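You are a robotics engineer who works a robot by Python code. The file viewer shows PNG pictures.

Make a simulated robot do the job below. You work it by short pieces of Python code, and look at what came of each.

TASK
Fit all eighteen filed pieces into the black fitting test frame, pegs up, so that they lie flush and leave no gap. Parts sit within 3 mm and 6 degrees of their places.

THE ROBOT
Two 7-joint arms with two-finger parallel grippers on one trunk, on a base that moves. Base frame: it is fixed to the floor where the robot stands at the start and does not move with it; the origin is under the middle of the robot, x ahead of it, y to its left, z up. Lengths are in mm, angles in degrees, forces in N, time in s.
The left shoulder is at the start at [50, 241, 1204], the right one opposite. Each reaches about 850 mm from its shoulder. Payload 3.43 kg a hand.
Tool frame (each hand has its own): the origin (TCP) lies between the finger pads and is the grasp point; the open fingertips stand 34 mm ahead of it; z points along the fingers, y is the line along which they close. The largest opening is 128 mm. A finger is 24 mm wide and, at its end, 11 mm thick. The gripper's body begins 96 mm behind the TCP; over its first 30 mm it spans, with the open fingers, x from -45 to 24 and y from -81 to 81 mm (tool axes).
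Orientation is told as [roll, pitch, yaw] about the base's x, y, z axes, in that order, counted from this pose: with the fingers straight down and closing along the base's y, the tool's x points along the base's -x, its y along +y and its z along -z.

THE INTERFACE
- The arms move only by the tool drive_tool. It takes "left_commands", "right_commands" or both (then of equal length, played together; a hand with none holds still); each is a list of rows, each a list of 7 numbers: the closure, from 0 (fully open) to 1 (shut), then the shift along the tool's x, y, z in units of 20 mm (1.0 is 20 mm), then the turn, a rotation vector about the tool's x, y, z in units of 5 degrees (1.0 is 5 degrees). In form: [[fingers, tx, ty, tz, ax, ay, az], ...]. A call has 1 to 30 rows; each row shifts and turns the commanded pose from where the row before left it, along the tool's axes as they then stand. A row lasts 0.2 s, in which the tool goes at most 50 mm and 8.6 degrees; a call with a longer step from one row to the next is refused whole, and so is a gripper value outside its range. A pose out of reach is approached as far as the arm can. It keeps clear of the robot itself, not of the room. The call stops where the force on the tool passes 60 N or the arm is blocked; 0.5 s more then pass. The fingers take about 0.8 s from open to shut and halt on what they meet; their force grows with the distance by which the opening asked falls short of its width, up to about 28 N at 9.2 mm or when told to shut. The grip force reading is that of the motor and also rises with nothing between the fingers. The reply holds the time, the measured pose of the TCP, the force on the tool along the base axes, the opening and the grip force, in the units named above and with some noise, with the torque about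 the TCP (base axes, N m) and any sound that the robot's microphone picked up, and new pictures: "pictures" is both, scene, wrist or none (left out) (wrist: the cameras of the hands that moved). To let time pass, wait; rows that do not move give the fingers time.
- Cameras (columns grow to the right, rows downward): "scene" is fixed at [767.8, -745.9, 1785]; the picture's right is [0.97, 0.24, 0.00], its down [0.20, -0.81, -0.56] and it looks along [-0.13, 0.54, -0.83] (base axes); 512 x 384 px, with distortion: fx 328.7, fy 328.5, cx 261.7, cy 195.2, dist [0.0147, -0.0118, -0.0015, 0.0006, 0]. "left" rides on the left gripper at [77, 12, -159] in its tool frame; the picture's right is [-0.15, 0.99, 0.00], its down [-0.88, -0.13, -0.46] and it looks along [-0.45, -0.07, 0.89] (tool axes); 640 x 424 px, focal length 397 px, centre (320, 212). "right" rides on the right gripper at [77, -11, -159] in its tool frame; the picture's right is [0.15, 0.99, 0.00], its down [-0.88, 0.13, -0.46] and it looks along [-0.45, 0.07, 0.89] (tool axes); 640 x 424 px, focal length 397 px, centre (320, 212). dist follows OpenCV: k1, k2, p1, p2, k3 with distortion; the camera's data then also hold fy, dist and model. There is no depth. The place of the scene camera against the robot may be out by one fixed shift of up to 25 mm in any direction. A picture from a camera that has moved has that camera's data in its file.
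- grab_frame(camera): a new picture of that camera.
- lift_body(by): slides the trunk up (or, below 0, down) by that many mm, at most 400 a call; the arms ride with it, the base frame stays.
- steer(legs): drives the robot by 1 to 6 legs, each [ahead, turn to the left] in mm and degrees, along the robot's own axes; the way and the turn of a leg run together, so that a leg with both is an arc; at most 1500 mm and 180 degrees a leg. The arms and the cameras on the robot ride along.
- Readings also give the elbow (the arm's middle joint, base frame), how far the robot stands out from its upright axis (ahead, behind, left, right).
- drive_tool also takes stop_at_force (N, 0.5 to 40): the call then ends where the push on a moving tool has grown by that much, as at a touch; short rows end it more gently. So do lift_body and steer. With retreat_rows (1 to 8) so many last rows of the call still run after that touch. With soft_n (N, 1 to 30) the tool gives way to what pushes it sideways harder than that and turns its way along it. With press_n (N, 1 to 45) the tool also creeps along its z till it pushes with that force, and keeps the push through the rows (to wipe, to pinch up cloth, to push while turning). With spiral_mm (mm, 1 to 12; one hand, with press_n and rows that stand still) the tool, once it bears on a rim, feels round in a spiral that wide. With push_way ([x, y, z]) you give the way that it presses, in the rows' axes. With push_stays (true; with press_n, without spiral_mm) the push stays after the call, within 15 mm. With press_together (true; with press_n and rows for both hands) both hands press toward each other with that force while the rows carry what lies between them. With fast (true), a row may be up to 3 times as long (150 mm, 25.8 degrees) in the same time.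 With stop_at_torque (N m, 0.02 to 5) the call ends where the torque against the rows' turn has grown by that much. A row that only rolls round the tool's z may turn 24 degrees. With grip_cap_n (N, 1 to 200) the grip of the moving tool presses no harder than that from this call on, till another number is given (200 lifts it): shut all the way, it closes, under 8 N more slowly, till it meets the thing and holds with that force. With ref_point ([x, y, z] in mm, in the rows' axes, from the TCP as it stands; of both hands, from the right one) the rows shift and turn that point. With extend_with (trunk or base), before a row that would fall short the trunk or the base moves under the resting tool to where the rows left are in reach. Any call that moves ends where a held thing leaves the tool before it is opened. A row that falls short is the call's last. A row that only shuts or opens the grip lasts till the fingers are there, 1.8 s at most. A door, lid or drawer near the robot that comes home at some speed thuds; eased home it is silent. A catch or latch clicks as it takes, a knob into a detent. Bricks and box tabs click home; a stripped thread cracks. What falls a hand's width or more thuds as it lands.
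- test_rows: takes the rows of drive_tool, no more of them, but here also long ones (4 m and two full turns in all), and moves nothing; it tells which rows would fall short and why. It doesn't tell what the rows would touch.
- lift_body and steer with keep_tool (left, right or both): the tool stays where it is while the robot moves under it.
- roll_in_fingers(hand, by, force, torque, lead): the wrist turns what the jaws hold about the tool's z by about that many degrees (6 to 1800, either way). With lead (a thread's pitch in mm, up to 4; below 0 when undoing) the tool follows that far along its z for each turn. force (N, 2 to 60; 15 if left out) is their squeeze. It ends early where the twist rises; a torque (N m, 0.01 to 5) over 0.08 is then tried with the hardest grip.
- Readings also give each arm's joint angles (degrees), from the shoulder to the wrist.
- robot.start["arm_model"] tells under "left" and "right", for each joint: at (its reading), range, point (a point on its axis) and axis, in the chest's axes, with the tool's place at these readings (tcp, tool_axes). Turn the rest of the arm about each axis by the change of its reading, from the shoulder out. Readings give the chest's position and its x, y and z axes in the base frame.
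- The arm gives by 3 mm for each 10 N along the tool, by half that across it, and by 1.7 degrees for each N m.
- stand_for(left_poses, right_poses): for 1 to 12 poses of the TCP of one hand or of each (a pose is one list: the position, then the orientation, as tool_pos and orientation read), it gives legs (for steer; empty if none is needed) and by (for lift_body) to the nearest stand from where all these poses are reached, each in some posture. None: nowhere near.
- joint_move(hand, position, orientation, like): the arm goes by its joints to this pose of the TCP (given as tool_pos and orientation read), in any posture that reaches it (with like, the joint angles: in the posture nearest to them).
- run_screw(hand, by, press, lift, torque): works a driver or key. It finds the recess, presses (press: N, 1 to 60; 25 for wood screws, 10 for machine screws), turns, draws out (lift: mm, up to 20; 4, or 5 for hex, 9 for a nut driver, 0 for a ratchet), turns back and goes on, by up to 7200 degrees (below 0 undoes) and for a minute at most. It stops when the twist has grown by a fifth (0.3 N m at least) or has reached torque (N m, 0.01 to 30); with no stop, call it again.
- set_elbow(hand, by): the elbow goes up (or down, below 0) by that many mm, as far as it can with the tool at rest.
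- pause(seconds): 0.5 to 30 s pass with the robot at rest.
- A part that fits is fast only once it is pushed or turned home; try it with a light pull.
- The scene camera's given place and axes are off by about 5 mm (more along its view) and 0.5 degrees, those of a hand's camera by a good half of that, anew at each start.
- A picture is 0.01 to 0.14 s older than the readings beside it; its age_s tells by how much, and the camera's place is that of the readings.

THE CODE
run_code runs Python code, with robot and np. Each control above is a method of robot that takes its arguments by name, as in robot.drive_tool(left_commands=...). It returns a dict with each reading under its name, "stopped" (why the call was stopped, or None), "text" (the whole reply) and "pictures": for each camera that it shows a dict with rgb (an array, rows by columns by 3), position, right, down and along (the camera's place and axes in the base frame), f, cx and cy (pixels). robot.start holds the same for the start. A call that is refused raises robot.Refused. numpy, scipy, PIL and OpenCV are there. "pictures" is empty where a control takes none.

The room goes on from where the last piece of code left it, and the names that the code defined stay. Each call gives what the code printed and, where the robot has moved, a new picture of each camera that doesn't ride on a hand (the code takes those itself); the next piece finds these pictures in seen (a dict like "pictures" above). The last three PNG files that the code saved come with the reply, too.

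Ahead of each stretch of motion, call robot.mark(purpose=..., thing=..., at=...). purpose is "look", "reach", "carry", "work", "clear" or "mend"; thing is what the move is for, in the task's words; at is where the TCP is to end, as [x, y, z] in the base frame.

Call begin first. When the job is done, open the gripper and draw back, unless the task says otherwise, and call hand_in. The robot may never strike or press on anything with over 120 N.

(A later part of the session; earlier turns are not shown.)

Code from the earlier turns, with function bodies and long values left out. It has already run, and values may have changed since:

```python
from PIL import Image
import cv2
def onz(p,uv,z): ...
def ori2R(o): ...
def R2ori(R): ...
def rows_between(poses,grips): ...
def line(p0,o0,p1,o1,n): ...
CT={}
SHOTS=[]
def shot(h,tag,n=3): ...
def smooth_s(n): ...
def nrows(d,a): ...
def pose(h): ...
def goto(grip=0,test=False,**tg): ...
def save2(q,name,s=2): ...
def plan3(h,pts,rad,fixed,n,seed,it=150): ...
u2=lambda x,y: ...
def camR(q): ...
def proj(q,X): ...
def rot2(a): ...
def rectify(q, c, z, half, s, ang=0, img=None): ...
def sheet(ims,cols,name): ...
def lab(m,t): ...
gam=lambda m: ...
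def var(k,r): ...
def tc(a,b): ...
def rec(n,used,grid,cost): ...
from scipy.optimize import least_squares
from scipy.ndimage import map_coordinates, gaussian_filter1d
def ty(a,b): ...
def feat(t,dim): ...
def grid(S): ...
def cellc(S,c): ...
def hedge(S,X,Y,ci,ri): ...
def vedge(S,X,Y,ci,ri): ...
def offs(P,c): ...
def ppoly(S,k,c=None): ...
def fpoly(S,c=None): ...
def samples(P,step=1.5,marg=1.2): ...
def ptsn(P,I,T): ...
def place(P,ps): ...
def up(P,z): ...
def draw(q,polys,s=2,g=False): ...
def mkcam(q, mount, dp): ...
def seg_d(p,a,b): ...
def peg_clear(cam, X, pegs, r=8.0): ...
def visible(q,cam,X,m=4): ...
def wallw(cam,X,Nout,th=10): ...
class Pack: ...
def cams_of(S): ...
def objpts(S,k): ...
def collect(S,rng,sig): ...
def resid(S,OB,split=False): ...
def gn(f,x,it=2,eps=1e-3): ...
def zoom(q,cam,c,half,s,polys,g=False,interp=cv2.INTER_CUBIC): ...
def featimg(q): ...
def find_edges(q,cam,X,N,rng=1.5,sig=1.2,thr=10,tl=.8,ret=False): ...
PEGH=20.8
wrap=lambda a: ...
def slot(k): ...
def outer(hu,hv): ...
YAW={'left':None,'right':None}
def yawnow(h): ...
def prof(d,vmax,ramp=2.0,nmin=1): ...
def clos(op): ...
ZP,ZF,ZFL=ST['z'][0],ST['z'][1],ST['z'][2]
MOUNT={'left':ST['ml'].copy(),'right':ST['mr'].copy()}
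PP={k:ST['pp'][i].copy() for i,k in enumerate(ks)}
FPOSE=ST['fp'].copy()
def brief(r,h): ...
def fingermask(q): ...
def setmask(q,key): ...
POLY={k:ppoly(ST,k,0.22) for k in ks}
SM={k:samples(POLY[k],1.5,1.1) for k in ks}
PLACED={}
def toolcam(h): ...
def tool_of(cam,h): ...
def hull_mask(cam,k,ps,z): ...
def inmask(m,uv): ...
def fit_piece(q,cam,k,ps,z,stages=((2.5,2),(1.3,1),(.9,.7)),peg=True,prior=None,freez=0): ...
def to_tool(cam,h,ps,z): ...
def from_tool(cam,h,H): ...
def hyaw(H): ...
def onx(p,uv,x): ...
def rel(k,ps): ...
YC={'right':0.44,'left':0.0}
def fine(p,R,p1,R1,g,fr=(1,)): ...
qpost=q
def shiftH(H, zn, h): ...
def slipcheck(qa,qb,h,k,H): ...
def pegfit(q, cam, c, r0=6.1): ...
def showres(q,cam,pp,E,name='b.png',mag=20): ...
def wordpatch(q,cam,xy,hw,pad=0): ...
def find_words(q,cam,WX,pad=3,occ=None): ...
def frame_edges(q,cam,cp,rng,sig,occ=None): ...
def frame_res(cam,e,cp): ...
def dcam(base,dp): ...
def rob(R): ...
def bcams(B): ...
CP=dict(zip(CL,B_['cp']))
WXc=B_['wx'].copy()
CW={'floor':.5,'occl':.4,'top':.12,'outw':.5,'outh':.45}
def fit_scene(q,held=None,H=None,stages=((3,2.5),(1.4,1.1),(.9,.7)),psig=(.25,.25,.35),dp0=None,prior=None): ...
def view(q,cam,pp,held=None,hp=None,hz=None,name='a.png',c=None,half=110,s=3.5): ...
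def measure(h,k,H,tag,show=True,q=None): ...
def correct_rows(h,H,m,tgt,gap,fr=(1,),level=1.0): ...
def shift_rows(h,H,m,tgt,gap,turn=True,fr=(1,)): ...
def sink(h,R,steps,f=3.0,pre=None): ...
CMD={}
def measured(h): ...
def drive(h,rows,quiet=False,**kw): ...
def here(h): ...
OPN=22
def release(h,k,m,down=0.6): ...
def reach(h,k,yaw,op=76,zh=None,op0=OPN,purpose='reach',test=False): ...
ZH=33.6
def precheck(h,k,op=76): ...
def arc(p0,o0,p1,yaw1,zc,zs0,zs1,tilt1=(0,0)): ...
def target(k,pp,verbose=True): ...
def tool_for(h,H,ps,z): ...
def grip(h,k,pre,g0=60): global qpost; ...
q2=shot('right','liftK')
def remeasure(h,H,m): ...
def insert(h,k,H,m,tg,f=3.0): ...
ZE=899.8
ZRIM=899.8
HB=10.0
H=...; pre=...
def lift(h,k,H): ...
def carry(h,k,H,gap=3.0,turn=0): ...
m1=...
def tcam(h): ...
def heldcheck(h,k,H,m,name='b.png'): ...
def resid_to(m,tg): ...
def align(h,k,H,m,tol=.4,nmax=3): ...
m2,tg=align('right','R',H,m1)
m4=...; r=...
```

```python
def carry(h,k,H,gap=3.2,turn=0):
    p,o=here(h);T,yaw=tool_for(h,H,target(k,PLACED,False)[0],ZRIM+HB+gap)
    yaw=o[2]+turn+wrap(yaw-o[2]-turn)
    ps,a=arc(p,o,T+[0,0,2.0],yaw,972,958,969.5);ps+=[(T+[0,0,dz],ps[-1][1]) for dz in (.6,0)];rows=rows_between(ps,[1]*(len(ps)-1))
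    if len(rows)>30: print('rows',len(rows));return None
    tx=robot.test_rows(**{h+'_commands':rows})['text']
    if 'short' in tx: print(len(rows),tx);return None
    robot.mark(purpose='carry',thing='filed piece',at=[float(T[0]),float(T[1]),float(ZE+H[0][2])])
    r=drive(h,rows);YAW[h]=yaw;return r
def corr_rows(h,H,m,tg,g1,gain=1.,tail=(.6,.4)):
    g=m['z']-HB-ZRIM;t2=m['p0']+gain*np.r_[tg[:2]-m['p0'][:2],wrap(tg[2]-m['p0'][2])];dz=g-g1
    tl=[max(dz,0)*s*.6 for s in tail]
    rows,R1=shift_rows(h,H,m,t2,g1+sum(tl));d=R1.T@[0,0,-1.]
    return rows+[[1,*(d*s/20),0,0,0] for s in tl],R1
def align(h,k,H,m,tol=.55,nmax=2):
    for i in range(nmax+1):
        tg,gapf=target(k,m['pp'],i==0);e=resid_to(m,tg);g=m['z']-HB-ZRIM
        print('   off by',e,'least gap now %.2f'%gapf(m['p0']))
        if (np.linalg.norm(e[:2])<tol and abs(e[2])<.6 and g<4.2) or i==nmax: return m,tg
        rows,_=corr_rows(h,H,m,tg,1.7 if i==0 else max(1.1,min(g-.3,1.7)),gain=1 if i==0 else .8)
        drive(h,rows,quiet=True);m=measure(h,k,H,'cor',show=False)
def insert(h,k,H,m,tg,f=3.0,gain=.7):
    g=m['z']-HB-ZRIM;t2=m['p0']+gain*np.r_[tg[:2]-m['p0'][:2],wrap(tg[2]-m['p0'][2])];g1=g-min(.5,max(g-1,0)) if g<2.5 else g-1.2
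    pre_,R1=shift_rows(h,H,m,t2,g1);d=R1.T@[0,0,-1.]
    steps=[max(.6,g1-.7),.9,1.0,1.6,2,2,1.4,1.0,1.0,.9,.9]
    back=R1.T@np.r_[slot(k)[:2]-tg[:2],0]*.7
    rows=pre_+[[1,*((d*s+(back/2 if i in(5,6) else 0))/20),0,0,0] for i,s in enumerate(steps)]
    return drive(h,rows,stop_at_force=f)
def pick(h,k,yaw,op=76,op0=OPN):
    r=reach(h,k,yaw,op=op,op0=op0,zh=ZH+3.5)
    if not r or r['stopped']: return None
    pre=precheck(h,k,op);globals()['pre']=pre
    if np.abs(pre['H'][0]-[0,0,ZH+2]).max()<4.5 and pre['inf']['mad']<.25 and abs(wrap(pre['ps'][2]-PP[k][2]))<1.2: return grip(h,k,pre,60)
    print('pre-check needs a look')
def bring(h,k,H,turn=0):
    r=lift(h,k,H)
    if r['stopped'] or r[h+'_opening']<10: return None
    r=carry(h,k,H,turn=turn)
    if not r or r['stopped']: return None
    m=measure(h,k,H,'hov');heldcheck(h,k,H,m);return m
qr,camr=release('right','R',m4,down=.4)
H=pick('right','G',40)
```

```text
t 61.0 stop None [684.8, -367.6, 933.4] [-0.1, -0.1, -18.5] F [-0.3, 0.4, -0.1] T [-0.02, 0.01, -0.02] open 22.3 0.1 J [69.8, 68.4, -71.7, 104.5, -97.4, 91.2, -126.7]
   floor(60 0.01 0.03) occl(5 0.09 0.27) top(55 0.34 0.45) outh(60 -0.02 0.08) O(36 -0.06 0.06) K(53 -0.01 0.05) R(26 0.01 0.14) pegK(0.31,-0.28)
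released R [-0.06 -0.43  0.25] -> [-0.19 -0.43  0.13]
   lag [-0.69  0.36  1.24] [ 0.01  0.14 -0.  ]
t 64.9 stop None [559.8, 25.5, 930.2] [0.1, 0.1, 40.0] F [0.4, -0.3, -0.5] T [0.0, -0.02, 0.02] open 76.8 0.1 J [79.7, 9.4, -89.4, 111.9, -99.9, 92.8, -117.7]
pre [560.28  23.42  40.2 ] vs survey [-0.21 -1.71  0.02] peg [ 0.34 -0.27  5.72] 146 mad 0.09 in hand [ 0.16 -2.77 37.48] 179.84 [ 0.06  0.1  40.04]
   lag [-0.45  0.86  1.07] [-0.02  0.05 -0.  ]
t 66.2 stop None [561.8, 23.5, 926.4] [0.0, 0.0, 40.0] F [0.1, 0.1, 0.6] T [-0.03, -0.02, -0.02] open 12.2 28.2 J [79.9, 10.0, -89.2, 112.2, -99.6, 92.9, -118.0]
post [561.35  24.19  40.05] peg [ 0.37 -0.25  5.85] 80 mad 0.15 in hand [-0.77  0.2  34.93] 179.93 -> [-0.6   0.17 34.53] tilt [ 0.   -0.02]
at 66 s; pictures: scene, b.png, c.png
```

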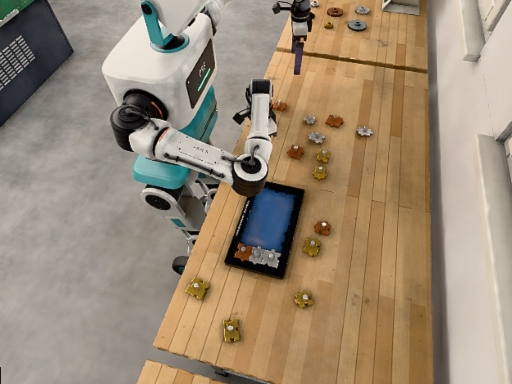

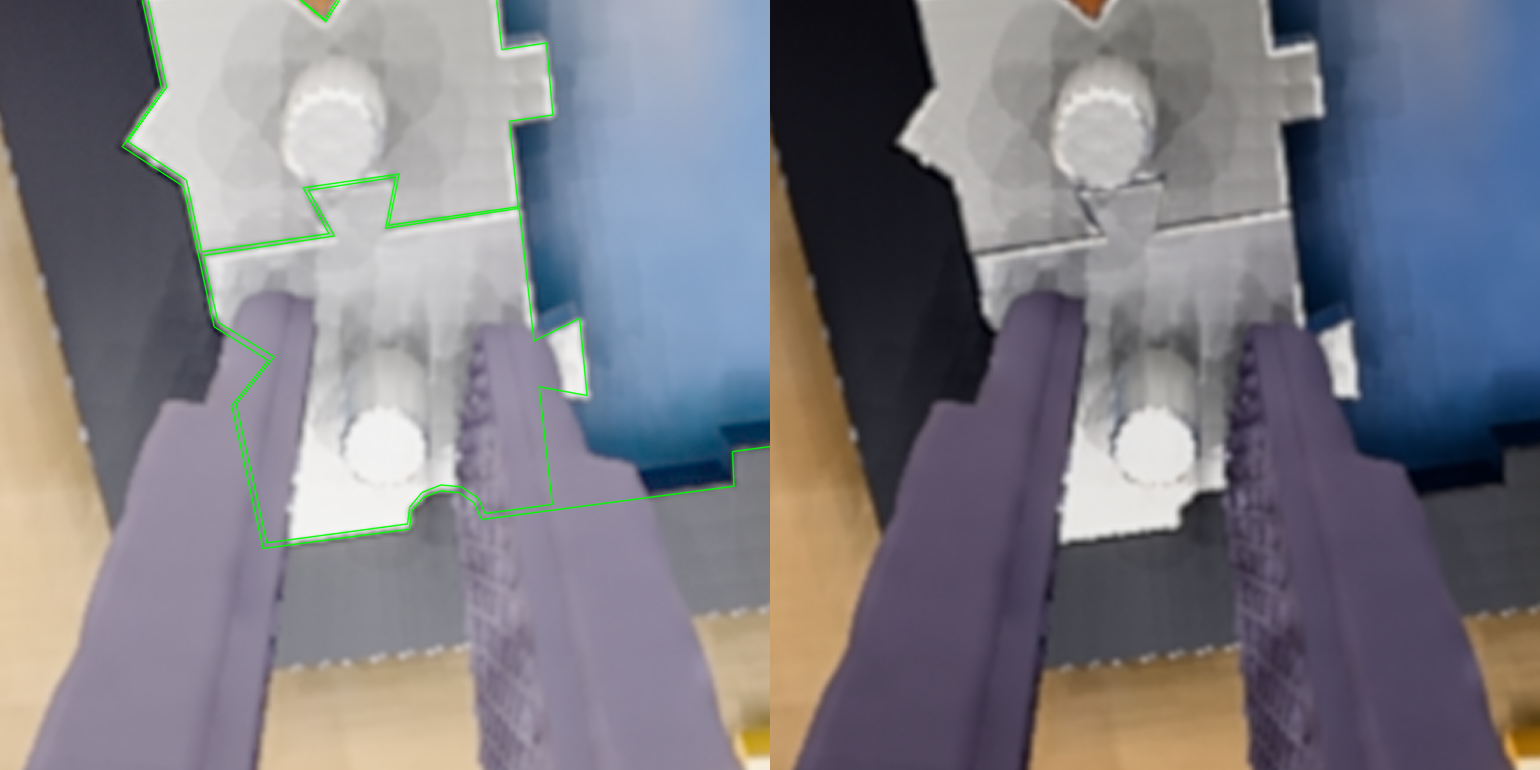

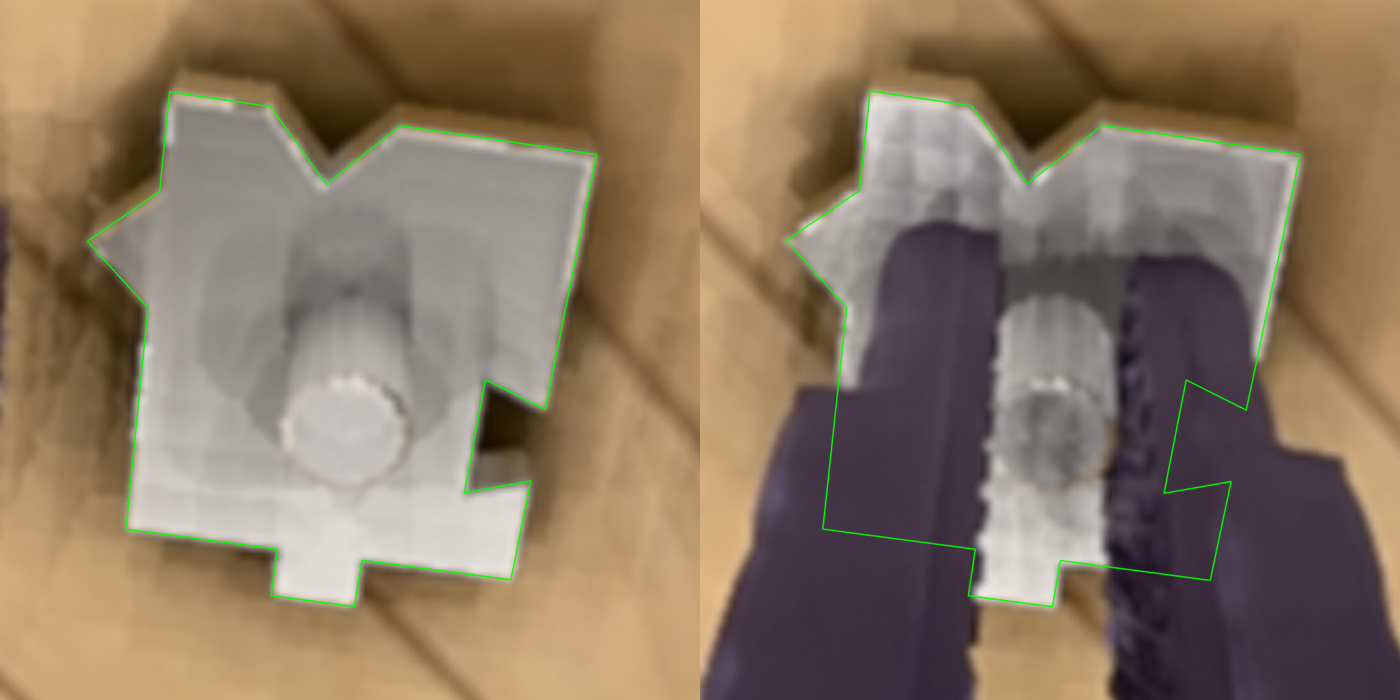

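```python
m1=bring('right','G',H,turn=-131)
if m1: m2,tg=align('right','G',H,m1)
```

```text
lag [-0.96  0.49  0.9 ] [0.06 0.11 0.  ]
t 68.0 stop None [561.2, 23.3, 972.9] [0.1, 0.0, 40.0] F [0.1, 0.2, -1.7] T [0.0, 0.01, 0.02] open 12.2 27.9 J [84.2, 9.6, -84.2, 112.7, -93.5, 96.6, -117.3]
t 69.9 stop stopped in row 8 (right hand): the held thing left the tool; the commanded pose is now the measured one [574.3, -84.1, 973.9] [0.4, -0.2, -3.8] F [-0.2, -0.8, 0.7] T [0.0, 0.0, 0.01] open 0.0 20.5 J [82.3, 31.4, -81.4, 125.8, -92.8, 97.3, -82.5]
['stopped in row 8 (right hand): the held thing left the tool; the commanded pose is now the measured one']
at 70 s; pictures: scene
```

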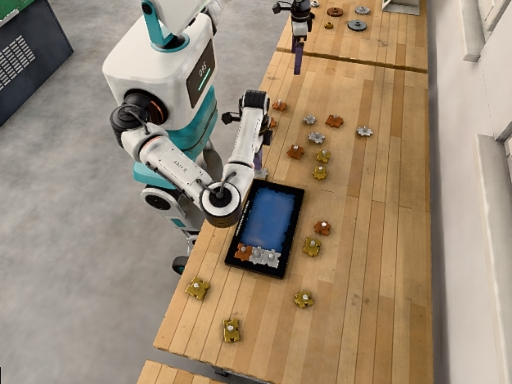

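```python
q=shot('right','lostG',4);q['free']=cv2.distanceTransform(np.pad(fingermask(q),1),cv2.DIST_L2,5)[1:-1,1:-1];cam=mkcam(q,MOUNT['right'],np.zeros(6))
Image.fromarray(draw({**q,**cam},[up(place(POLY[k],PP[k]),ZP) for k in 'GH']+[up(place(POLY['frame'],FPOSE),ZF)])).save('a.png')
p,o=np.array([562,23,972.]),np.array([0,0,40.]);T,yaw=tool_for('right',H,slot('G'),ZRIM+HB+5.2)
ps,a=arc(p,o,T,-91.4,972,958,969.5);print(np.array([[*x[0],R2ori(x[1])[2]] for x in ps])[:10])
s_=shot('scene','sc',6);Image.fromarray(s_['rgb']).crop((225,125,325,225)).resize((800,800),Image.BICUBIC).save('b.png')
```

```text
[[ 562.     23.    972.     40.  ]
 [ 562.7    17.27  972.     36.2 ]
 [ 564.67    1.11  972.     27.9 ]
 [ 567.47  -21.82  972.     19.6 ]
 [ 570.28  -44.76  972.     11.3 ]
 [ 573.08  -67.69  972.      3.  ]
 [ 575.88  -90.62  972.     -5.3 ]
 [ 578.68 -113.55  972.    -13.6 ]
 [ 581.48 -136.49  972.    -21.9 ]
 [ 584.28 -159.42  972.    -30.2 ]]
at 70 s; pictures: a.png, b.png
```

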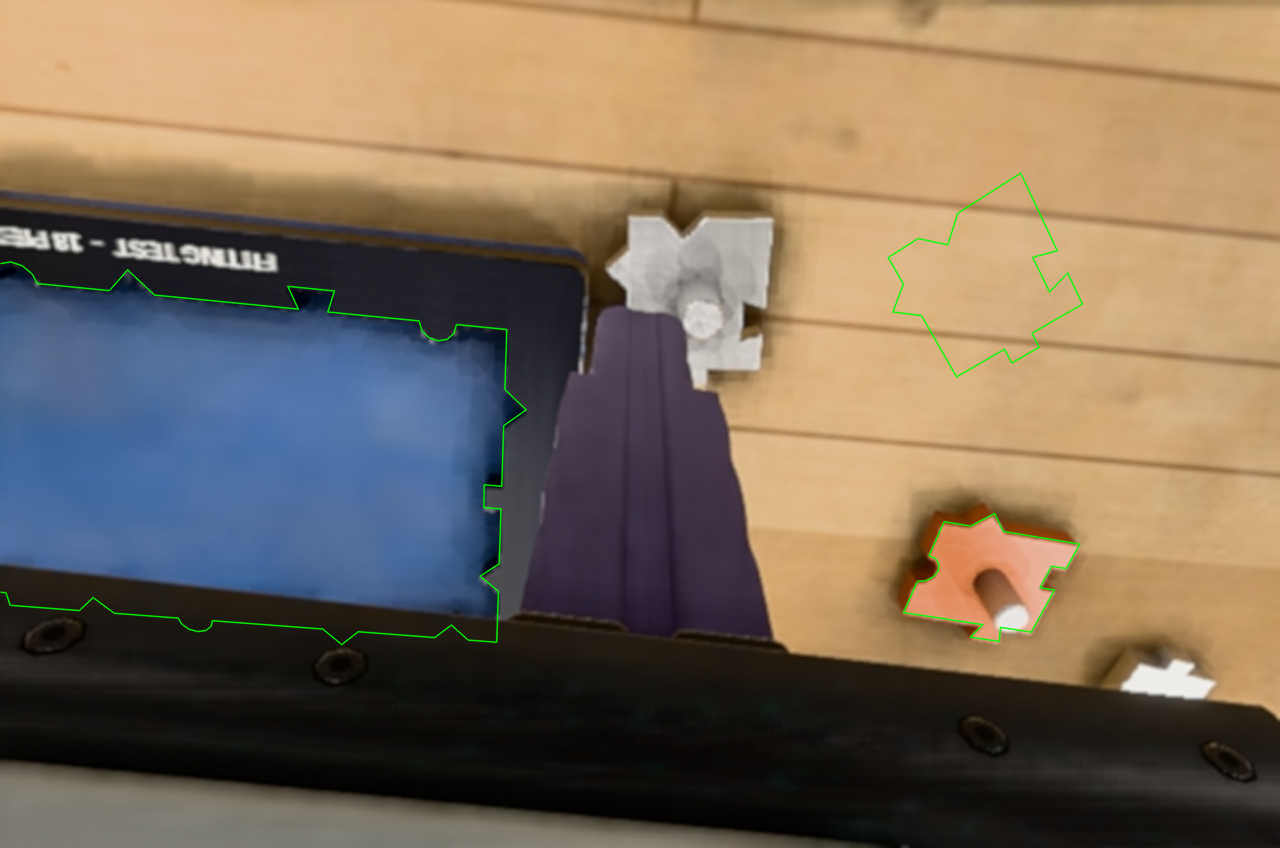

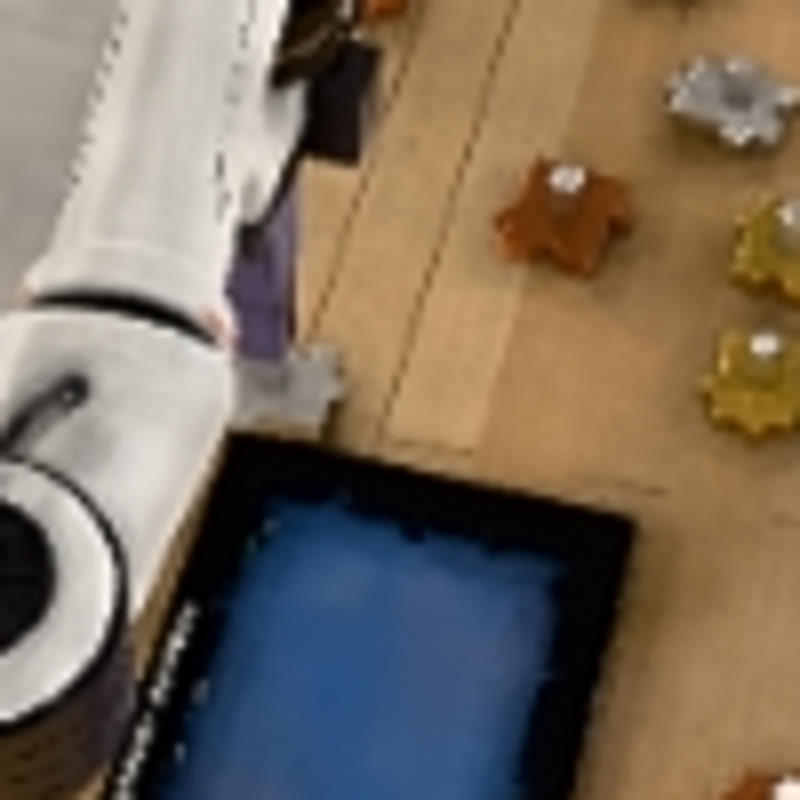

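```python
g=onz(cam,u2(702,319),ZP+PEGH)[0];c=onz(cam,[u2(629,216),u2(773,219)],ZP)[:,:2];e=c[1]-c[0];ang=np.degrees(np.arctan2(e[1],e[0]))-90
ps,inf=fit_piece(q,cam,'G',[*g[:2],ang],ZP);print(g,ang,ps,inf['n'],inf['mad']);PP['G']=ps
CMD['right']=measured('right');YAW['right']=-4
def pick(h,k,yaw,op=28,op0=OPN,purpose='reach'):
    r=reach(h,k,yaw,op=op,op0=op0,zh=ZH+3.5,purpose=purpose)
    if not r or r['stopped']: return None
    pre=precheck(h,k,op);globals()['pre']=pre
    if np.abs(pre['H'][0]-[0,0,ZH+2]).max()<4.5 and pre['inf']['mad']<.25 and abs(wrap(pre['ps'][2]-PP[k][2]))<1.2: return grip(h,k,pre,op)
    print('pre-check needs a look')
H=pick('right','G',round(ps[2]),op0=None,purpose='mend')
```

```text
[572.99 -64.83 912.66] 3.5294809360068626 [572.96 -64.91   3.7 ] 106 0.08840158045436045
   lag [-0.16 -2.29 -0.56] [-0.43  0.37  0.  ]
t 71.5 stop None [572.8, -67.2, 928.4] [-0.4, 0.4, 4.0] F [0.0, 0.0, 0.2] T [0.01, 0.01, 0.06] open 28.2 0.1 J [78.2, 27.4, -86.6, 122.7, -99.7, 94.1, -89.2]
pre [572.59 -65.96   3.69] vs survey [-0.37 -1.05 -0.01] peg [ 0.42 -0.37  5.72] 77 mad 0.07 in hand [-0.26  1.12 36.11] -179.74 [-0.35  0.31  3.95]
   lag [ 0.18 -2.47  1.07] [ 0.14 -0.05  0.  ]
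t 72.6 stop None [573.2, -67.3, 927.4] [0.3, -0.2, 4.0] F [0.3, 1.1, -0.2] T [0.01, -0.05, 0.03] open 12.5 27.9 J [77.9, 27.9, -86.7, 123.2, -100.6, 93.5, -89.4]
post [573.56 -65.51   3.01] peg [ 1.09 -0.02  6.1 ] 79 mad 0.27 in hand [-0.65  0.35 35.44] -179.03 -> [-0.42  0.32 34.89] tilt [ 0.35 -0.17]
at 73 s; pictures: scene, c.png
```

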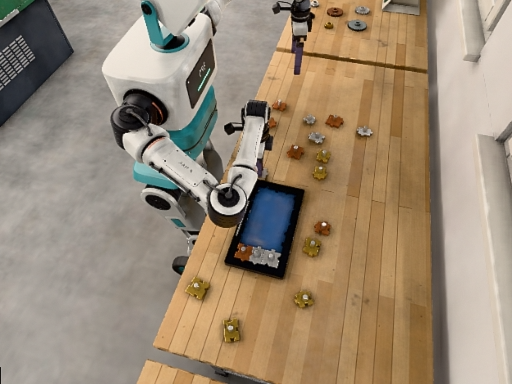

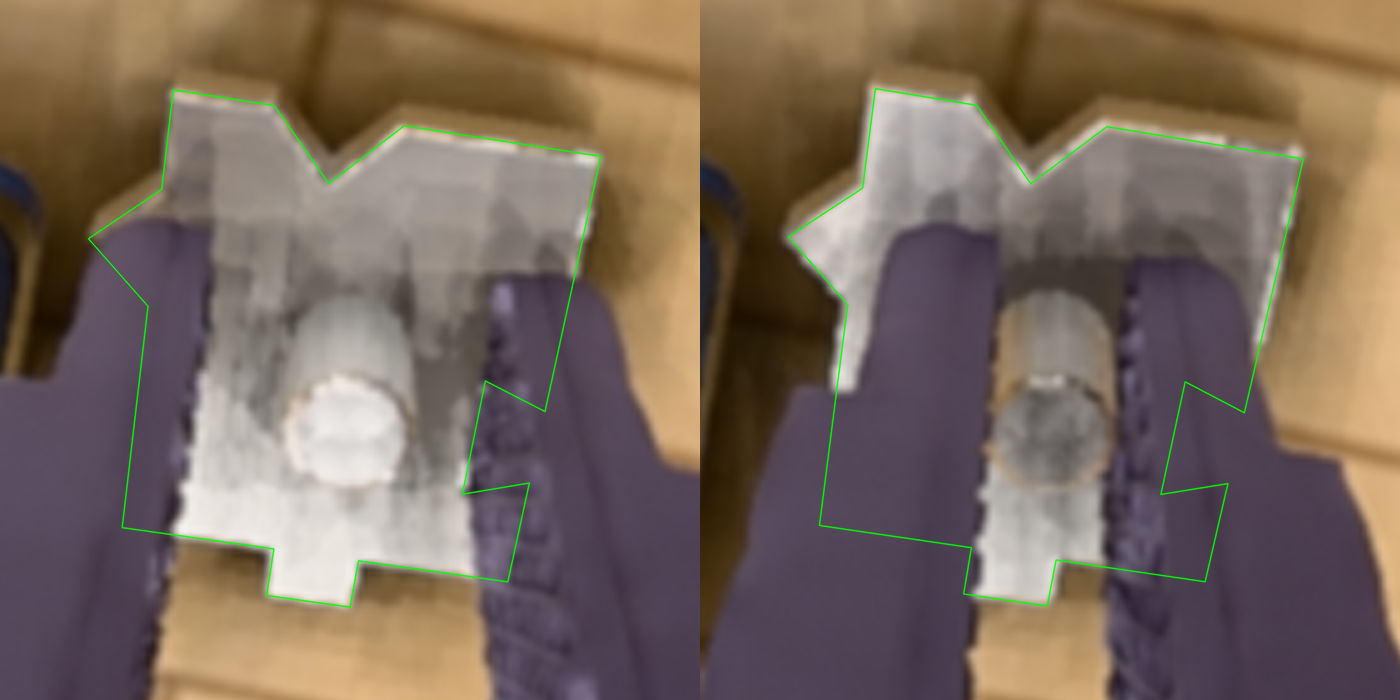

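```python
def find_edges_p(q,cam,X,N,rng=1.5,sig=1.2,thr=10):
    d,b,ok,prof,ts=find_edges(q,cam,X,N,rng+1.2,sig,thr,ret=True)
    D=gaussian_filter1d(prof,2.0,axis=1,order=1)*10;g=np.linalg.norm(D,axis=2);L=D.sum(2)/3**.5
    pk=np.zeros(g.shape,bool);pk[:,1:-1]=(g[:,1:-1]>=g[:,:-2])&(g[:,1:-1]>g[:,2:])
    for i in range(len(X)):
        c=np.where(pk[i]&(np.abs(ts)<=rng))[0]
        if not len(c): ok[i]=False;continue
        j=c[(g[i,c]*np.exp(-.5*(ts[c]/sig)**2)).argmax()]
        if L[i,j]>.6*g[i,j]:
            c2=np.where(pk[i]&(ts>ts[j])&(ts<ts[j]+1.7)&(L[i]<-.15*g[i,j]))[0]
            if len(c2): j=c2[0]
        a_,b_,c_=g[i,j-1:j+2];d[i]=ts[j]+.1*np.clip(.5*(a_-c_)/(a_-2*b_+c_-1e-9),-1,1);b[i]=b_;ok[i]=b_>thr
    return d,b,ok
def fit_piece(q,cam,k,ps,z,stages=((2.5,2),(1.3,1),(.9,.7)),prior=None,freez=0):
    ps=np.array(ps,float);ps0=ps.copy();dz=0.
    for rng,sig in stages:
        Y,N=ptsn(place(POLY[k],ps),*SM[k]);X=up(Y,z+dz);ww=wallw(cam,X,N)
        ok=visible(q,cam,X,3.5)&((ww<.3)|(ww>1.8))&peg_clear(cam,X,[(ps[0],ps[1],z,z+PEGH)],7.6)
        idx=np.where(ok)[0];d,g,o=find_edges_p(q,cam,X[idx],N[idx],rng,sig);idx=idx[o];w=np.minimum(g[o]/30,1)**.5
        uv=proj(cam,X[idx]+up(N[idx]*d[o,None],0))
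        def f(v):
            Y,N=ptsn(place(POLY[k],v[:3]),SM[k][0][idx],SM[k][1][idx])
            r=((onz(cam,uv,z+v[3])[:,:2]-Y)*N).sum(1)*w
            return np.r_[r,.15*(v[:3]-ps0)/(prior if prior is not None else 20),.15*v[3]/max(freez,1e-3)]
        s=least_squares(f,np.r_[ps,dz],loss='soft_l1',f_scale=.15);ps,dz=s.x[:3],s.x[3]
    r=s.fun[:-4]
    return ps,dict(n=len(idx),mad=float(np.median(np.abs(r))),dz=dz,uv=uv)
def inhand(h,k,pre,q):
    cam=mkcam(q,MOUNT[h],np.zeros(6));p,R=tool_of(cam,h)
    ps=np.r_[(p+R@[-.3,YC[h],p[2]-ZP])[:2],pre['ps'][2]]
    ps,inf=fit_piece(q,cam,k,ps,ZP,stages=((1.8,1.5),(1.2,.9),(.9,.7)),prior=np.array([1,.3,.3]));Hh=to_tool(cam,h,ps,ZP)
    H_=shiftH(Hh,.8*Hh[0][2]+.2*ZH,h)
    print('post',ps,'turned %.2f'%wrap(ps[2]-pre['ps'][2]),inf['n'],'mad %.2f'%inf['mad'],'in hand',Hh[0],'%.2f'%hyaw(Hh),'->',H_[0],'tilt',R2ori(R)[:2])
    sheet([zoom(pre['q'],pre['cam'],[*pre['ps'][:2],ZP],70,5,[up(place(POLY[k],pre['ps']),ZP)]),zoom(q,cam,[*ps[:2],ZP],70,5,[up(place(POLY[k],ps),ZP)])],2,'c.png')
    return H_
def grip(h,k,pre,g0=28):
    global qpost
    p,R=tool_of(pre['cam'],h);o=R2ori(R);R1=ori2R([.5*o[0],.5*o[1],o[2]]);p1=np.r_[pre['ps'][:2],ZP]-R1@[0,YC[h],ZH]
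    r=drive(h,fine(p,R,p1,R1,clos(g0),(.75,1))+[[1,0,0,0,0,0,0]]*2)
    q=shot(h,'post'+k,4);setmask(q,'shut');qpost=q
    return inhand(h,k,pre,q)
YC['right']=.33
H=inhand('right','G',pre,qpost)
c_=mkcam(q2,MOUNT['right'],np.zeros(6))
for t,k,ps0,z in [('liftO','O',[672.9,-471.2,-108],None)]:
    qq_=[s for s in SHOTS if s['tag']==t][0];c_=mkcam(qq_,MOUNT['right'],np.zeros(6));z=tool_of(c_,'right')[0][2]-32.62
    ps,inf=fit_piece(qq_,c_,k,ps0,z);Hh=to_tool(c_,'right',ps,z);print('old hard case',Hh[0],hyaw(Hh),inf['mad'],'(was -0.13 0.39 -90.06)')
```

```text
post [573.17 -65.56   3.77] turned 0.08 80 mad 0.16 in hand [-0.25  0.33 35.44] -179.79 -> [-0.1   0.31 35.07] tilt [ 0.35 -0.17]
old hard case [-0.23  0.21 32.62] -90.10854202050098 0.12230190342315725 (was -0.13 0.39 -90.06)
at 73 s; pictures: c.png
```

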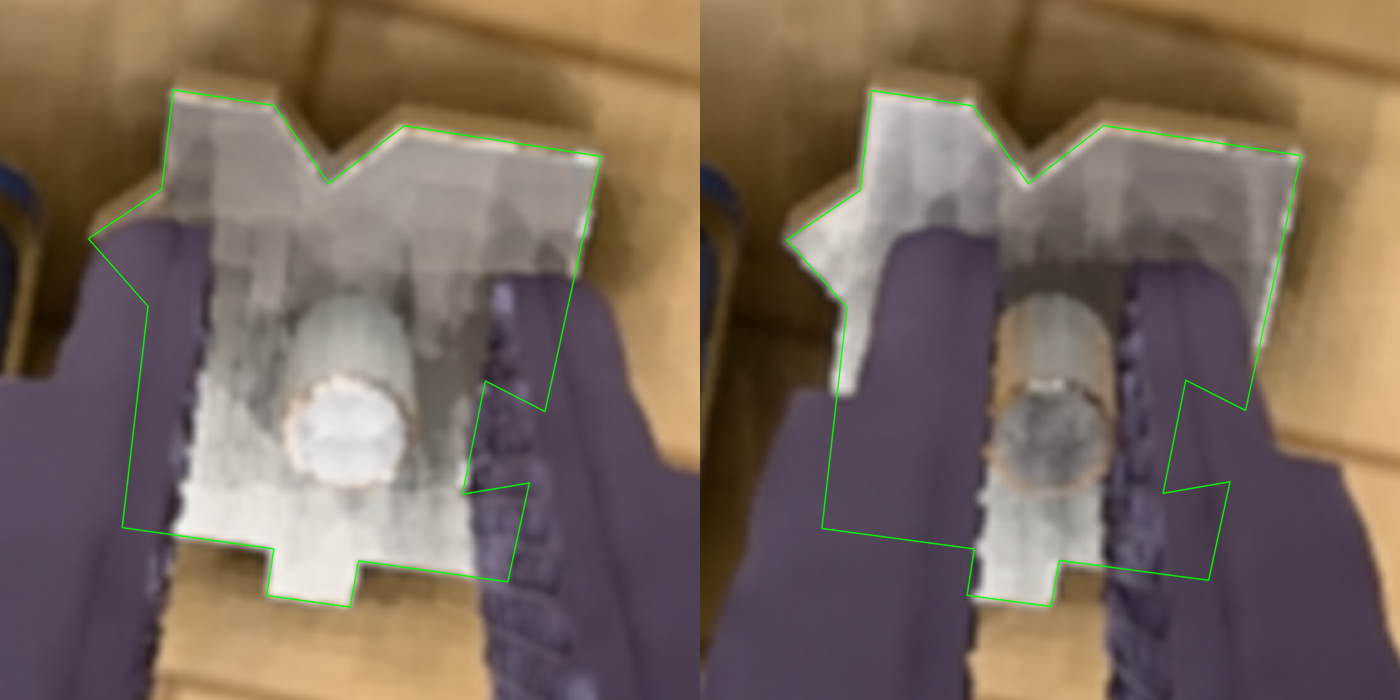

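```python
import inspect
_fe=find_edges
def fit_scene(q,held=None,H=None,stages=((3,2.5),(1.4,1.1),(.9,.7)),psig=(.25,.25,.35),dp0=None,prior=None):
    h=q['hand'];PR_=PLACED if prior is None else prior;names=list(PR_);dp=np.zeros(6) if dp0 is None else dp0.copy()
    pp={k:PR_[k].copy() for k in names};base=mkcam(q,MOUNT[h],np.zeros(6))
    FW_=place(POLY['frame'],FPOSE).astype(np.float32)
    for si,(rng,sig) in enumerate(stages):
        cam=dcam(base,dp);pegs=[(*pp[k][:2],ZE,ZE+PEGH) for k in names]
        hm=np.zeros((424,640),np.uint8)
        if held: hp_,hz=from_tool(cam,h,H);hm=hull_mask(cam,held,hp_,hz)
        pm=np.zeros((424,640),np.uint8);pw=pm.copy()
        for k in names:
            for z_ in (ZE,ZE-5,ZFL): cv2.fillPoly(pw,[np.round(proj(cam,up(place(POLY[k],pp[k]),z_))).astype(np.int32)],1)
            cv2.fillPoly(pm,[np.round(proj(cam,up(place(POLY[k],pp[k]),ZE))).astype(np.int32)],1)
        pmd=cv2.dilate(pw,np.ones((7,7)))
        def occ(X,c=None):
            uv=proj(cam,X);o=inmask(hm,uv)|~peg_clear(cam,X,pegs,7.8)
            return o|inmask(pmd,uv) if c in('floor','occl','top') else o
        EF=frame_edges(q,cam,CP,rng,sig,occ);WD=[w for w in find_words(q,cam,WXc,occ=occ) if w[0]>0]
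        E=[];PG=[]
        for k in names:
            Y,N=ptsn(place(POLY[k],pp[k]),*SM[k]);X=up(Y,ZE);ww=wallw(cam,X,N);vis=visible(q,cam,X,4)
            if vis.sum()<4: continue
            o_=up(Y+N*1.7,ZE);nb=np.array([cv2.pointPolygonTest(FW_,(float(a),float(b)),False)<0 for a,b in o_[:,:2]])
            ok=vis&~occ(X)&~inmask(pm,proj(cam,o_))&(nb|(ww<.3)|(ww>1.8))
            idx=np.where(ok)[0]
            if len(idx)>=4:
                d,g,o=find_edges_p(q,cam,X[idx],N[idx],rng,sig,thr=7);idx=idx[o]
                if len(idx)>=4: E.append((k,ZE,idx,proj(cam,X[idx]+up(N[idx]*d[o,None],0)),np.where(~nb[idx]&(ww[idx]>1),.7,1)*np.minimum(g[o]/25,1)**.5*np.minimum(220/np.linalg.norm(X[idx]-cam['position'],axis=1),1)))
            c=np.r_[pp[k][:2],ZE+PEGH]
            ring=c+up(8*np.c_[np.cos(np.arange(8)*np.pi/4),np.sin(np.arange(8)*np.pi/4)],0)
            if si>0 and visible(q,cam,ring,2).all() and not inmask(hm,proj(cam,ring)).any():
                f_=pegfit(q,cam,c)
                if 5.3<f_[2]<6.8: PG.append((k,proj(cam,np.r_[f_[:2],ZE+PEGH])))
        act=[k for k in names if any(e[0]==k for e in E+PG)] if si>0 else []
        def f(v,split=False):
            c=dcam(base,v[:6]);P={**pp,**{k:v[6+3*i:9+3*i] for i,k in enumerate(act)}};R=[];I={}
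            for e in EF: r=frame_res(c,e,CP);I[e[0]]=r;R.append(rob(r*e[4]/.2)*CW[e[0]])
            for j,uv,_,_ in WD: r=onz(c,uv,ZF)[0,:2]-place(WXc[j],FPOSE);I['w%d'%j]=r;R.append(rob(r/.12))
            for k,z,idx,uv,w in E:
                Y,N=ptsn(place(POLY[k],P[k]),SM[k][0][idx],SM[k][1][idx]);r=((onz(c,uv,z)[:,:2]-Y)*N).sum(1);I[k]=r;R.append(rob(r*w/.2)*.4)
            for k,uv in PG: r=onz(c,uv,ZE+PEGH+.6)[0,:2]-P[k][:2];I['peg'+k]=r;R.append(rob(r/.35))
            if split: return I
            return np.concatenate(R+[v[:6]/[2,2,.5,.09,.09,.15]]+[(P[k]-PR_[k])/psig for k in act])
        x0=np.concatenate([dp]+[pp[k] for k in act]);s=least_squares(lambda d:f(x0+d),np.zeros(len(x0)),max_nfev=15);x=x0+s.x;dp=x[:6]
        for i,k in enumerate(act): pp[k]=x[6+3*i:9+3*i]
    I=f(x,True);cov=np.linalg.inv(s.jac.T@s.jac)
    info=' '.join('%s(%d %.2f %.2f)'%(k,len(r),np.median(r),np.median(np.abs(r))) if len(r)>2 else '%s(%.2f,%.2f)'%(k,*r) for k,r in I.items() if k[:3] not in('peg','top'))
    return dcam(base,dp),dp,pp,info,dict(E=E,EF=EF,I=I,cov={k:cov[6+3*i:9+3*i,6+3*i:9+3*i] for i,k in enumerate(act)})
m1=bring('right','G',H,turn=-95)
if m1: m2,tg=align('right','G',H,m1)
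```

```text
lag [ 0.34 -1.67 -0.5 ] [ 0.11 -0.04  0.  ]
t 74.4 stop None [573.4, -67.0, 971.5] [0.3, -0.2, 4.0] F [0.1, 0.3, -1.2] T [0.05, 0.01, 0.01] open 12.3 28.2 J [82.3, 27.6, -81.9, 123.9, -93.4, 97.2, -88.3]
   lag [ 1.53 -0.58 -0.77] [-0.1  -0.1   0.17]
t 78.2 stop None [605.0, -317.7, 947.3] [0.1, -0.1, -91.0] F [0.2, -0.1, -1.4] T [-0.03, 0.0, -0.01] open 12.3 28.5 J [73.5, 75.0, -76.1, 125.8, -94.7, 90.9, -38.8]
hov dp [-2.04  0.66  0.14 -0.03 -0.01 -0.03] | over rim 2.57 | held [ 0.22 -0.82  0.09] peg moved [-0.52 -0.26] tool [ 602.46 -317.43  947.44] [  0.12  -0.15 -91.04]
   floor(61 0.04 0.07) occl(5 0.29 0.29) outh(105 -0.07 0.12) w2(0.02,-0.04) w3(-0.02,-0.05) w4(-0.04,0.01) w5(-0.10,-0.03) O(14 -0.04 0.14) K(15 0.05 0.07) R(101 0.03 0.09)
   O[-0.28 -0.12 -0.34] K[-0.14 -0.36 -0.35] R[-0.33 -0.21 -0.08]
   refit in hand [ 0.08 -0.05 -0.  ] 0.26 80 0.27
target G [-0.22  0.1  -0.07] least gap 0.34
   off by [-0.44  0.92 -0.16] least gap now -0.36
t 78.9 stop None [604.1, -319.0, 945.8] [0.0, -0.1, -91.4] F [-0.1, 0.1, -1.6] T [-0.04, 0.01, 0.01] open 12.3 27.8 J [73.4, 75.0, -76.1, 125.7, -94.8, 90.8, -38.3]
cor dp [-1.32  0.29  0.15 -0.04 -0.02 -0.11] | over rim 1.66 | held [ 0.47 -0.78 -0.43] peg moved [-0.57 -0.28] tool [ 602.53 -317.71  946.53] [  0.06  -0.09 -91.55]
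   floor(60 0.06 0.09) occl(5 0.12 0.12) outh(105 -0.08 0.11) w2(0.01,-0.03) w3(-0.02,-0.05) w4(-0.04,-0.01) w5(-0.10,-0.05) O(13 -0.09 0.21) K(16 0.07 0.12) R(102 0.05 0.08)
   O[-0.3  -0.11 -0.33] K[-0.2  -0.38 -0.29] R[-0.36 -0.22 -0.11]
   off by [-0.7   0.88  0.36] least gap now -0.50
t 79.6 stop None [605.6, -316.3, 946.7] [0.0, -0.1, -90.9] F [1.1, 0.1, -1.9] T [0.02, -0.02, 0.02] open 12.3 28.4 J [73.4, 74.7, -76.1, 125.5, -94.8, 90.8, -38.8]
cor dp [-2.26  0.27 -0.64 -0.02  0.02 -0.05] | over rim 1.20 | held [-0.71  0.03  0.12] peg moved [-0.6  -0.26] tool [ 603.4  -316.56  946.07] [  0.02  -0.09 -91.  ]
   floor(61 0.09 0.12) occl(5 0.33 0.33) outh(105 -0.07 0.13) w2(-0.01,-0.02) w3(-0.03,-0.04) w4(-0.05,-0.01) w5(-0.10,-0.07) O(12 -0.22 0.22) K(14 0.01 0.13) R(98 0.08 0.13)
   O[-0.36 -0.18 -0.37] K[-0.13 -0.4  -0.31] R[-0.39 -0.22 -0.12]
   off by [ 0.45  0.06 -0.22] least gap now 0.02
at 80 s; pictures: scene, a.png, b.png
```

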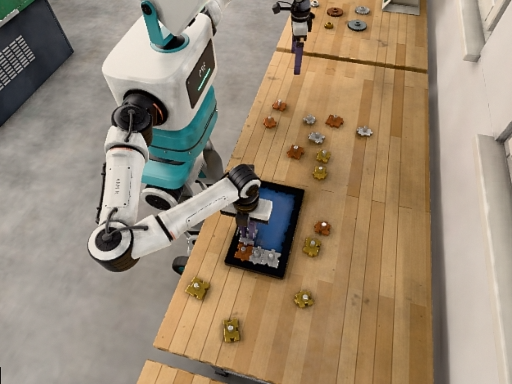

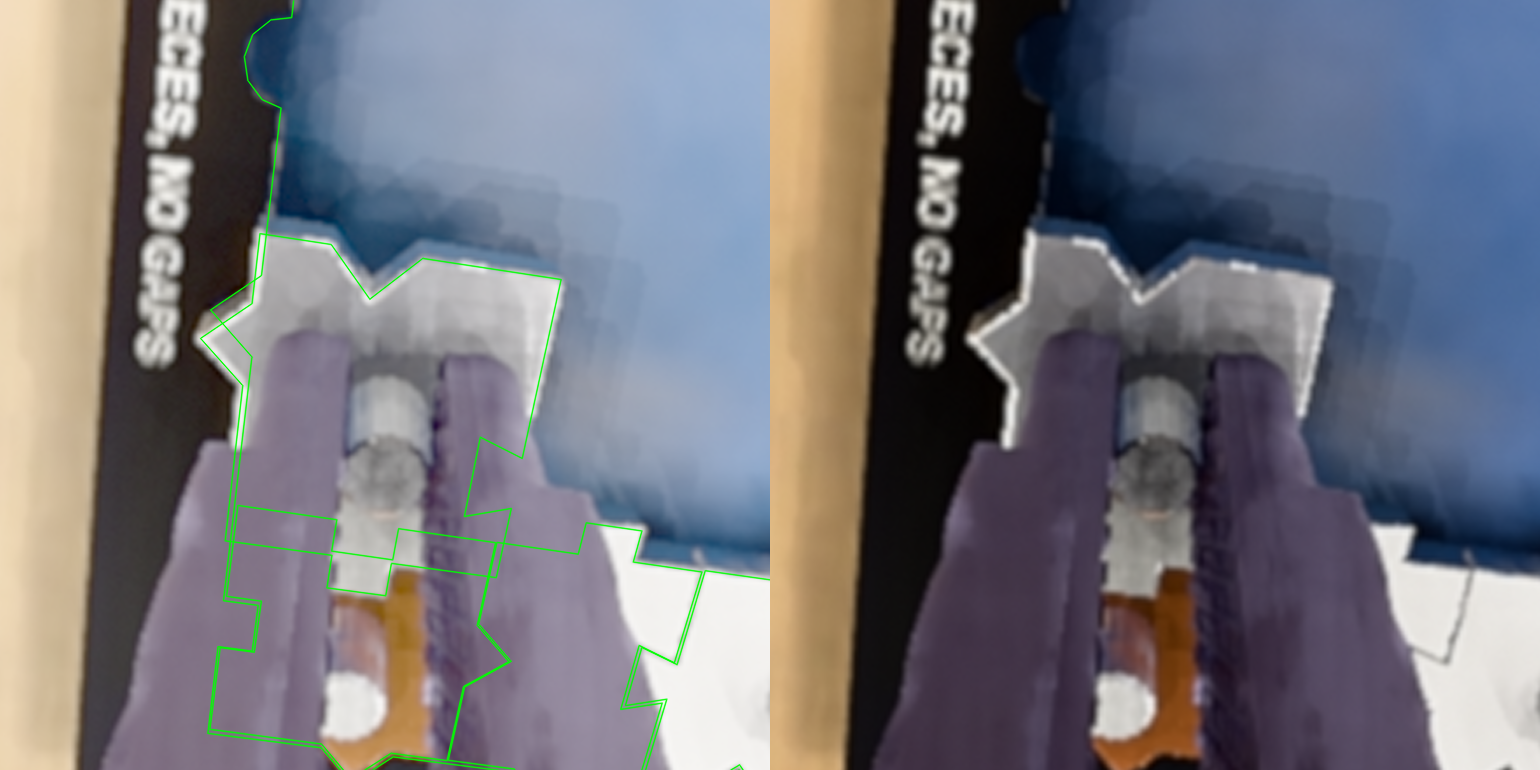

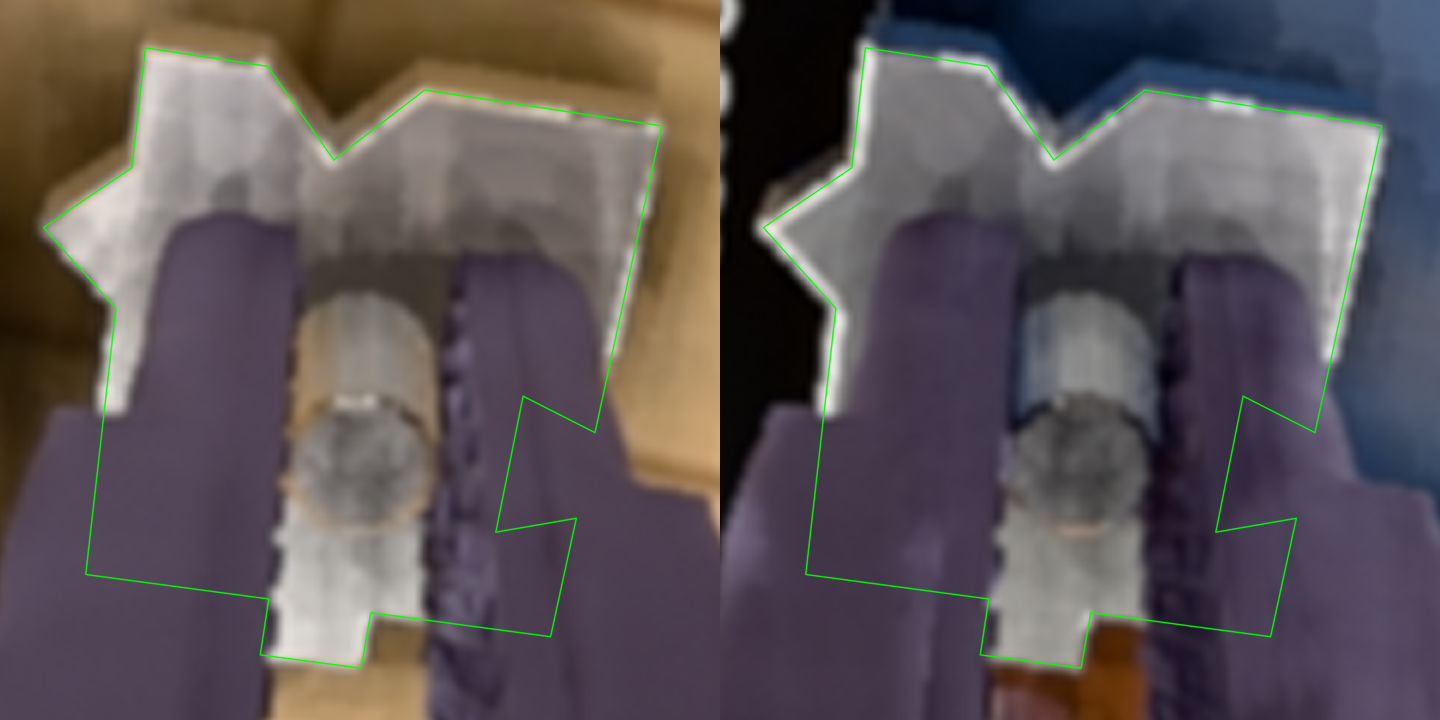

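```python
r=insert('right','G',H,m2,tg);m4=measure('right','G',H,'seat')
```

```text
t 82.8 stop stopped in row 12 (right hand): the force on the tool changed by as much as was asked; the commanded pose now lies on the row's line, as far along as the tool got [605.7, -317.3, 934.4] [0.1, -0.2, -90.9] F [-0.1, 0.0, 0.2] T [-0.04, -0.02, 0.02] open 12.3 28.1 J [72.0, 74.6, -77.8, 125.1, -97.1, 88.5, -38.8]
["stopped in row 12 (right hand): the force on the tool changed by as much as was asked; the commanded pose now lies on the row's line, as far along as the tool got"]
seat dp [-1.73  0.44 -0.32 -0.03  0.   -0.14] | over rim -11.30 | held [0.12 0.64 0.06] peg moved [1.59 0.11] tool [ 603.89 -317.32  933.56] [  0.17  -0.22 -91.07]
   floor(61 0.06 0.09) occl(5 0.16 0.16) outh(85 -0.06 0.10) w2(-0.00,-0.04) w3(-0.04,-0.05) w4(-0.04,-0.02) w5(-0.09,-0.04) O(14 -0.08 0.13) K(14 0.25 0.26) R(95 0.04 0.10)
   O[-0.32 -0.15 -0.34] K[-0.24 -0.39 -0.28] R[-0.32 -0.2  -0.12]
at 83 s; pictures: scene, a.png
```

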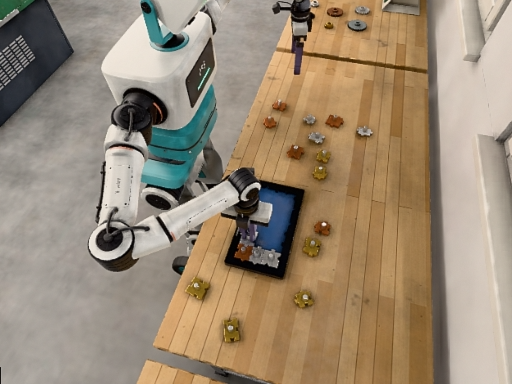

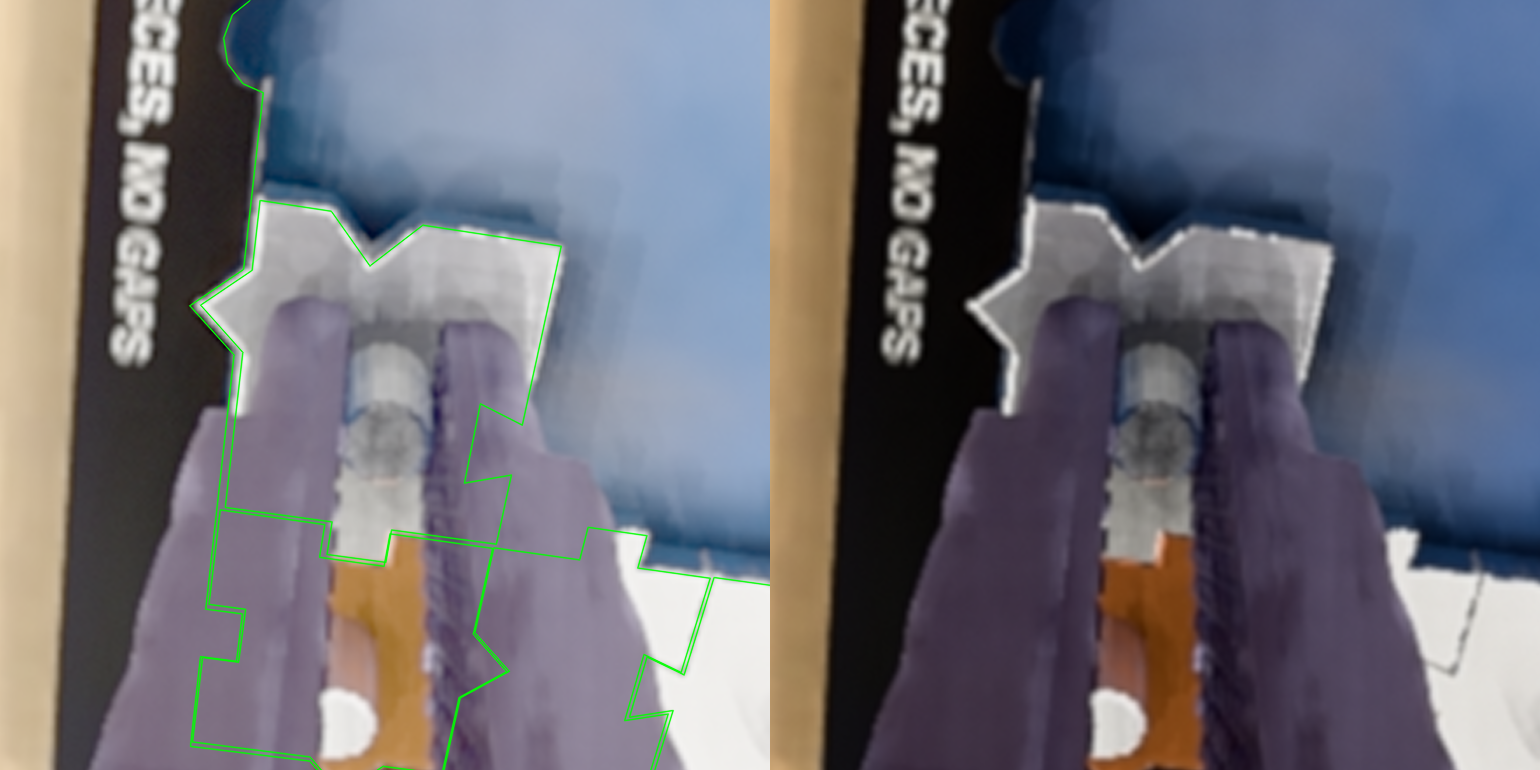

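```python
def lastshot(t): return [s for s in SHOTS if s['tag']==t][-1]
for t,k,tr,ps0 in [('postO2','O',32.9,[674.8,-470.6,-107.9]),('postK','K',34.0,[777.8,-151.9,-84.4]),('postR','R',33.7,[750.5,-595.9,-107.8]),('postG','G',33.76,[573.2,-65.6,3.8])]:
    q_=lastshot(t);c_=mkcam(q_,MOUNT['right'],np.zeros(6));ps,inf=fit_piece(q_,c_,k,ps0,ZP,stages=((1.5,1.2),(1,.8),(.9,.7)),freez=10);z0=tool_of(c_,'right')[0][2]-ZP
    print(k,'true',tr,'reading %.2f'%z0,'size %.2f'%(z0-inf['dz']),'mad %.2f'%inf['mad'],'raw',q_['tool_pos'][2]-ZP,(q_['position']-ori2R(q_['ori'])@CT['right'][0])[2]-ZP)
H=shiftH(H,33.76,'right');m4=remeasure('right',H,m4)
qr,camr=release('right','G',m4,down=0)
print({k:rel(k,v) for k,v in PLACED.items()})
r=reach('right','F',-11,op=28,test=True)
```

```text
O true 32.9 reading 32.62 size 32.65 mad 0.09 raw 33.441417257081184 31.898145931934096
K true 34.0 reading 33.50 size 33.98 mad 0.07 raw 33.04141725708121 34.02324996130028
R true 33.7 reading 33.79 size 33.60 mad 0.07 raw 33.54141725708121 34.03072566146284
G true 33.76 reading 35.43 size 33.78 mad 0.14 raw 35.54141725708121 35.38796700237083
t 83.6 stop None [605.7, -317.3, 934.4] [0.1, -0.2, -90.9] F [0.0, 0.6, 0.0] T [0.01, -0.03, 0.0] open 22.2 0.0 J [72.0, 74.6, -77.8, 125.1, -97.1, 88.5, -38.8]
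   floor(61 0.08 0.09) occl(5 0.23 0.23) outh(81 -0.09 0.11) w2(-0.01,-0.04) w3(-0.04,-0.04) w4(-0.04,-0.02) w5(-0.08,-0.01) K(4 -0.01 0.02) R(90 0.05 0.09) G(53 0.11 0.14)
released G [-0.41  0.56  0.06] -> [-0.44  0.59 -0.01]
{'O': array([-0.32, -0.15, -0.34]), 'K': array([-0.22, -0.39, -0.29]), 'R': array([-0.39, -0.13, -0.18]), 'G': array([-0.44,  0.59, -0.01])}
20 right hand would fall short: row 15, 16 (row 15: the arm would meet the robot's body; short by 5.0 mm and 1.0 degrees; no clear posture reaches the last pose from here; it does with the base 100.0 mm ahead and 0.0 to the left; it does with the tool turned by [15.0, -3.0, 0.0] degrees about the base axes; with extend_with the robot looks for a place from which the rows are in reach)
at 84 s; pictures: scene, b.png
```

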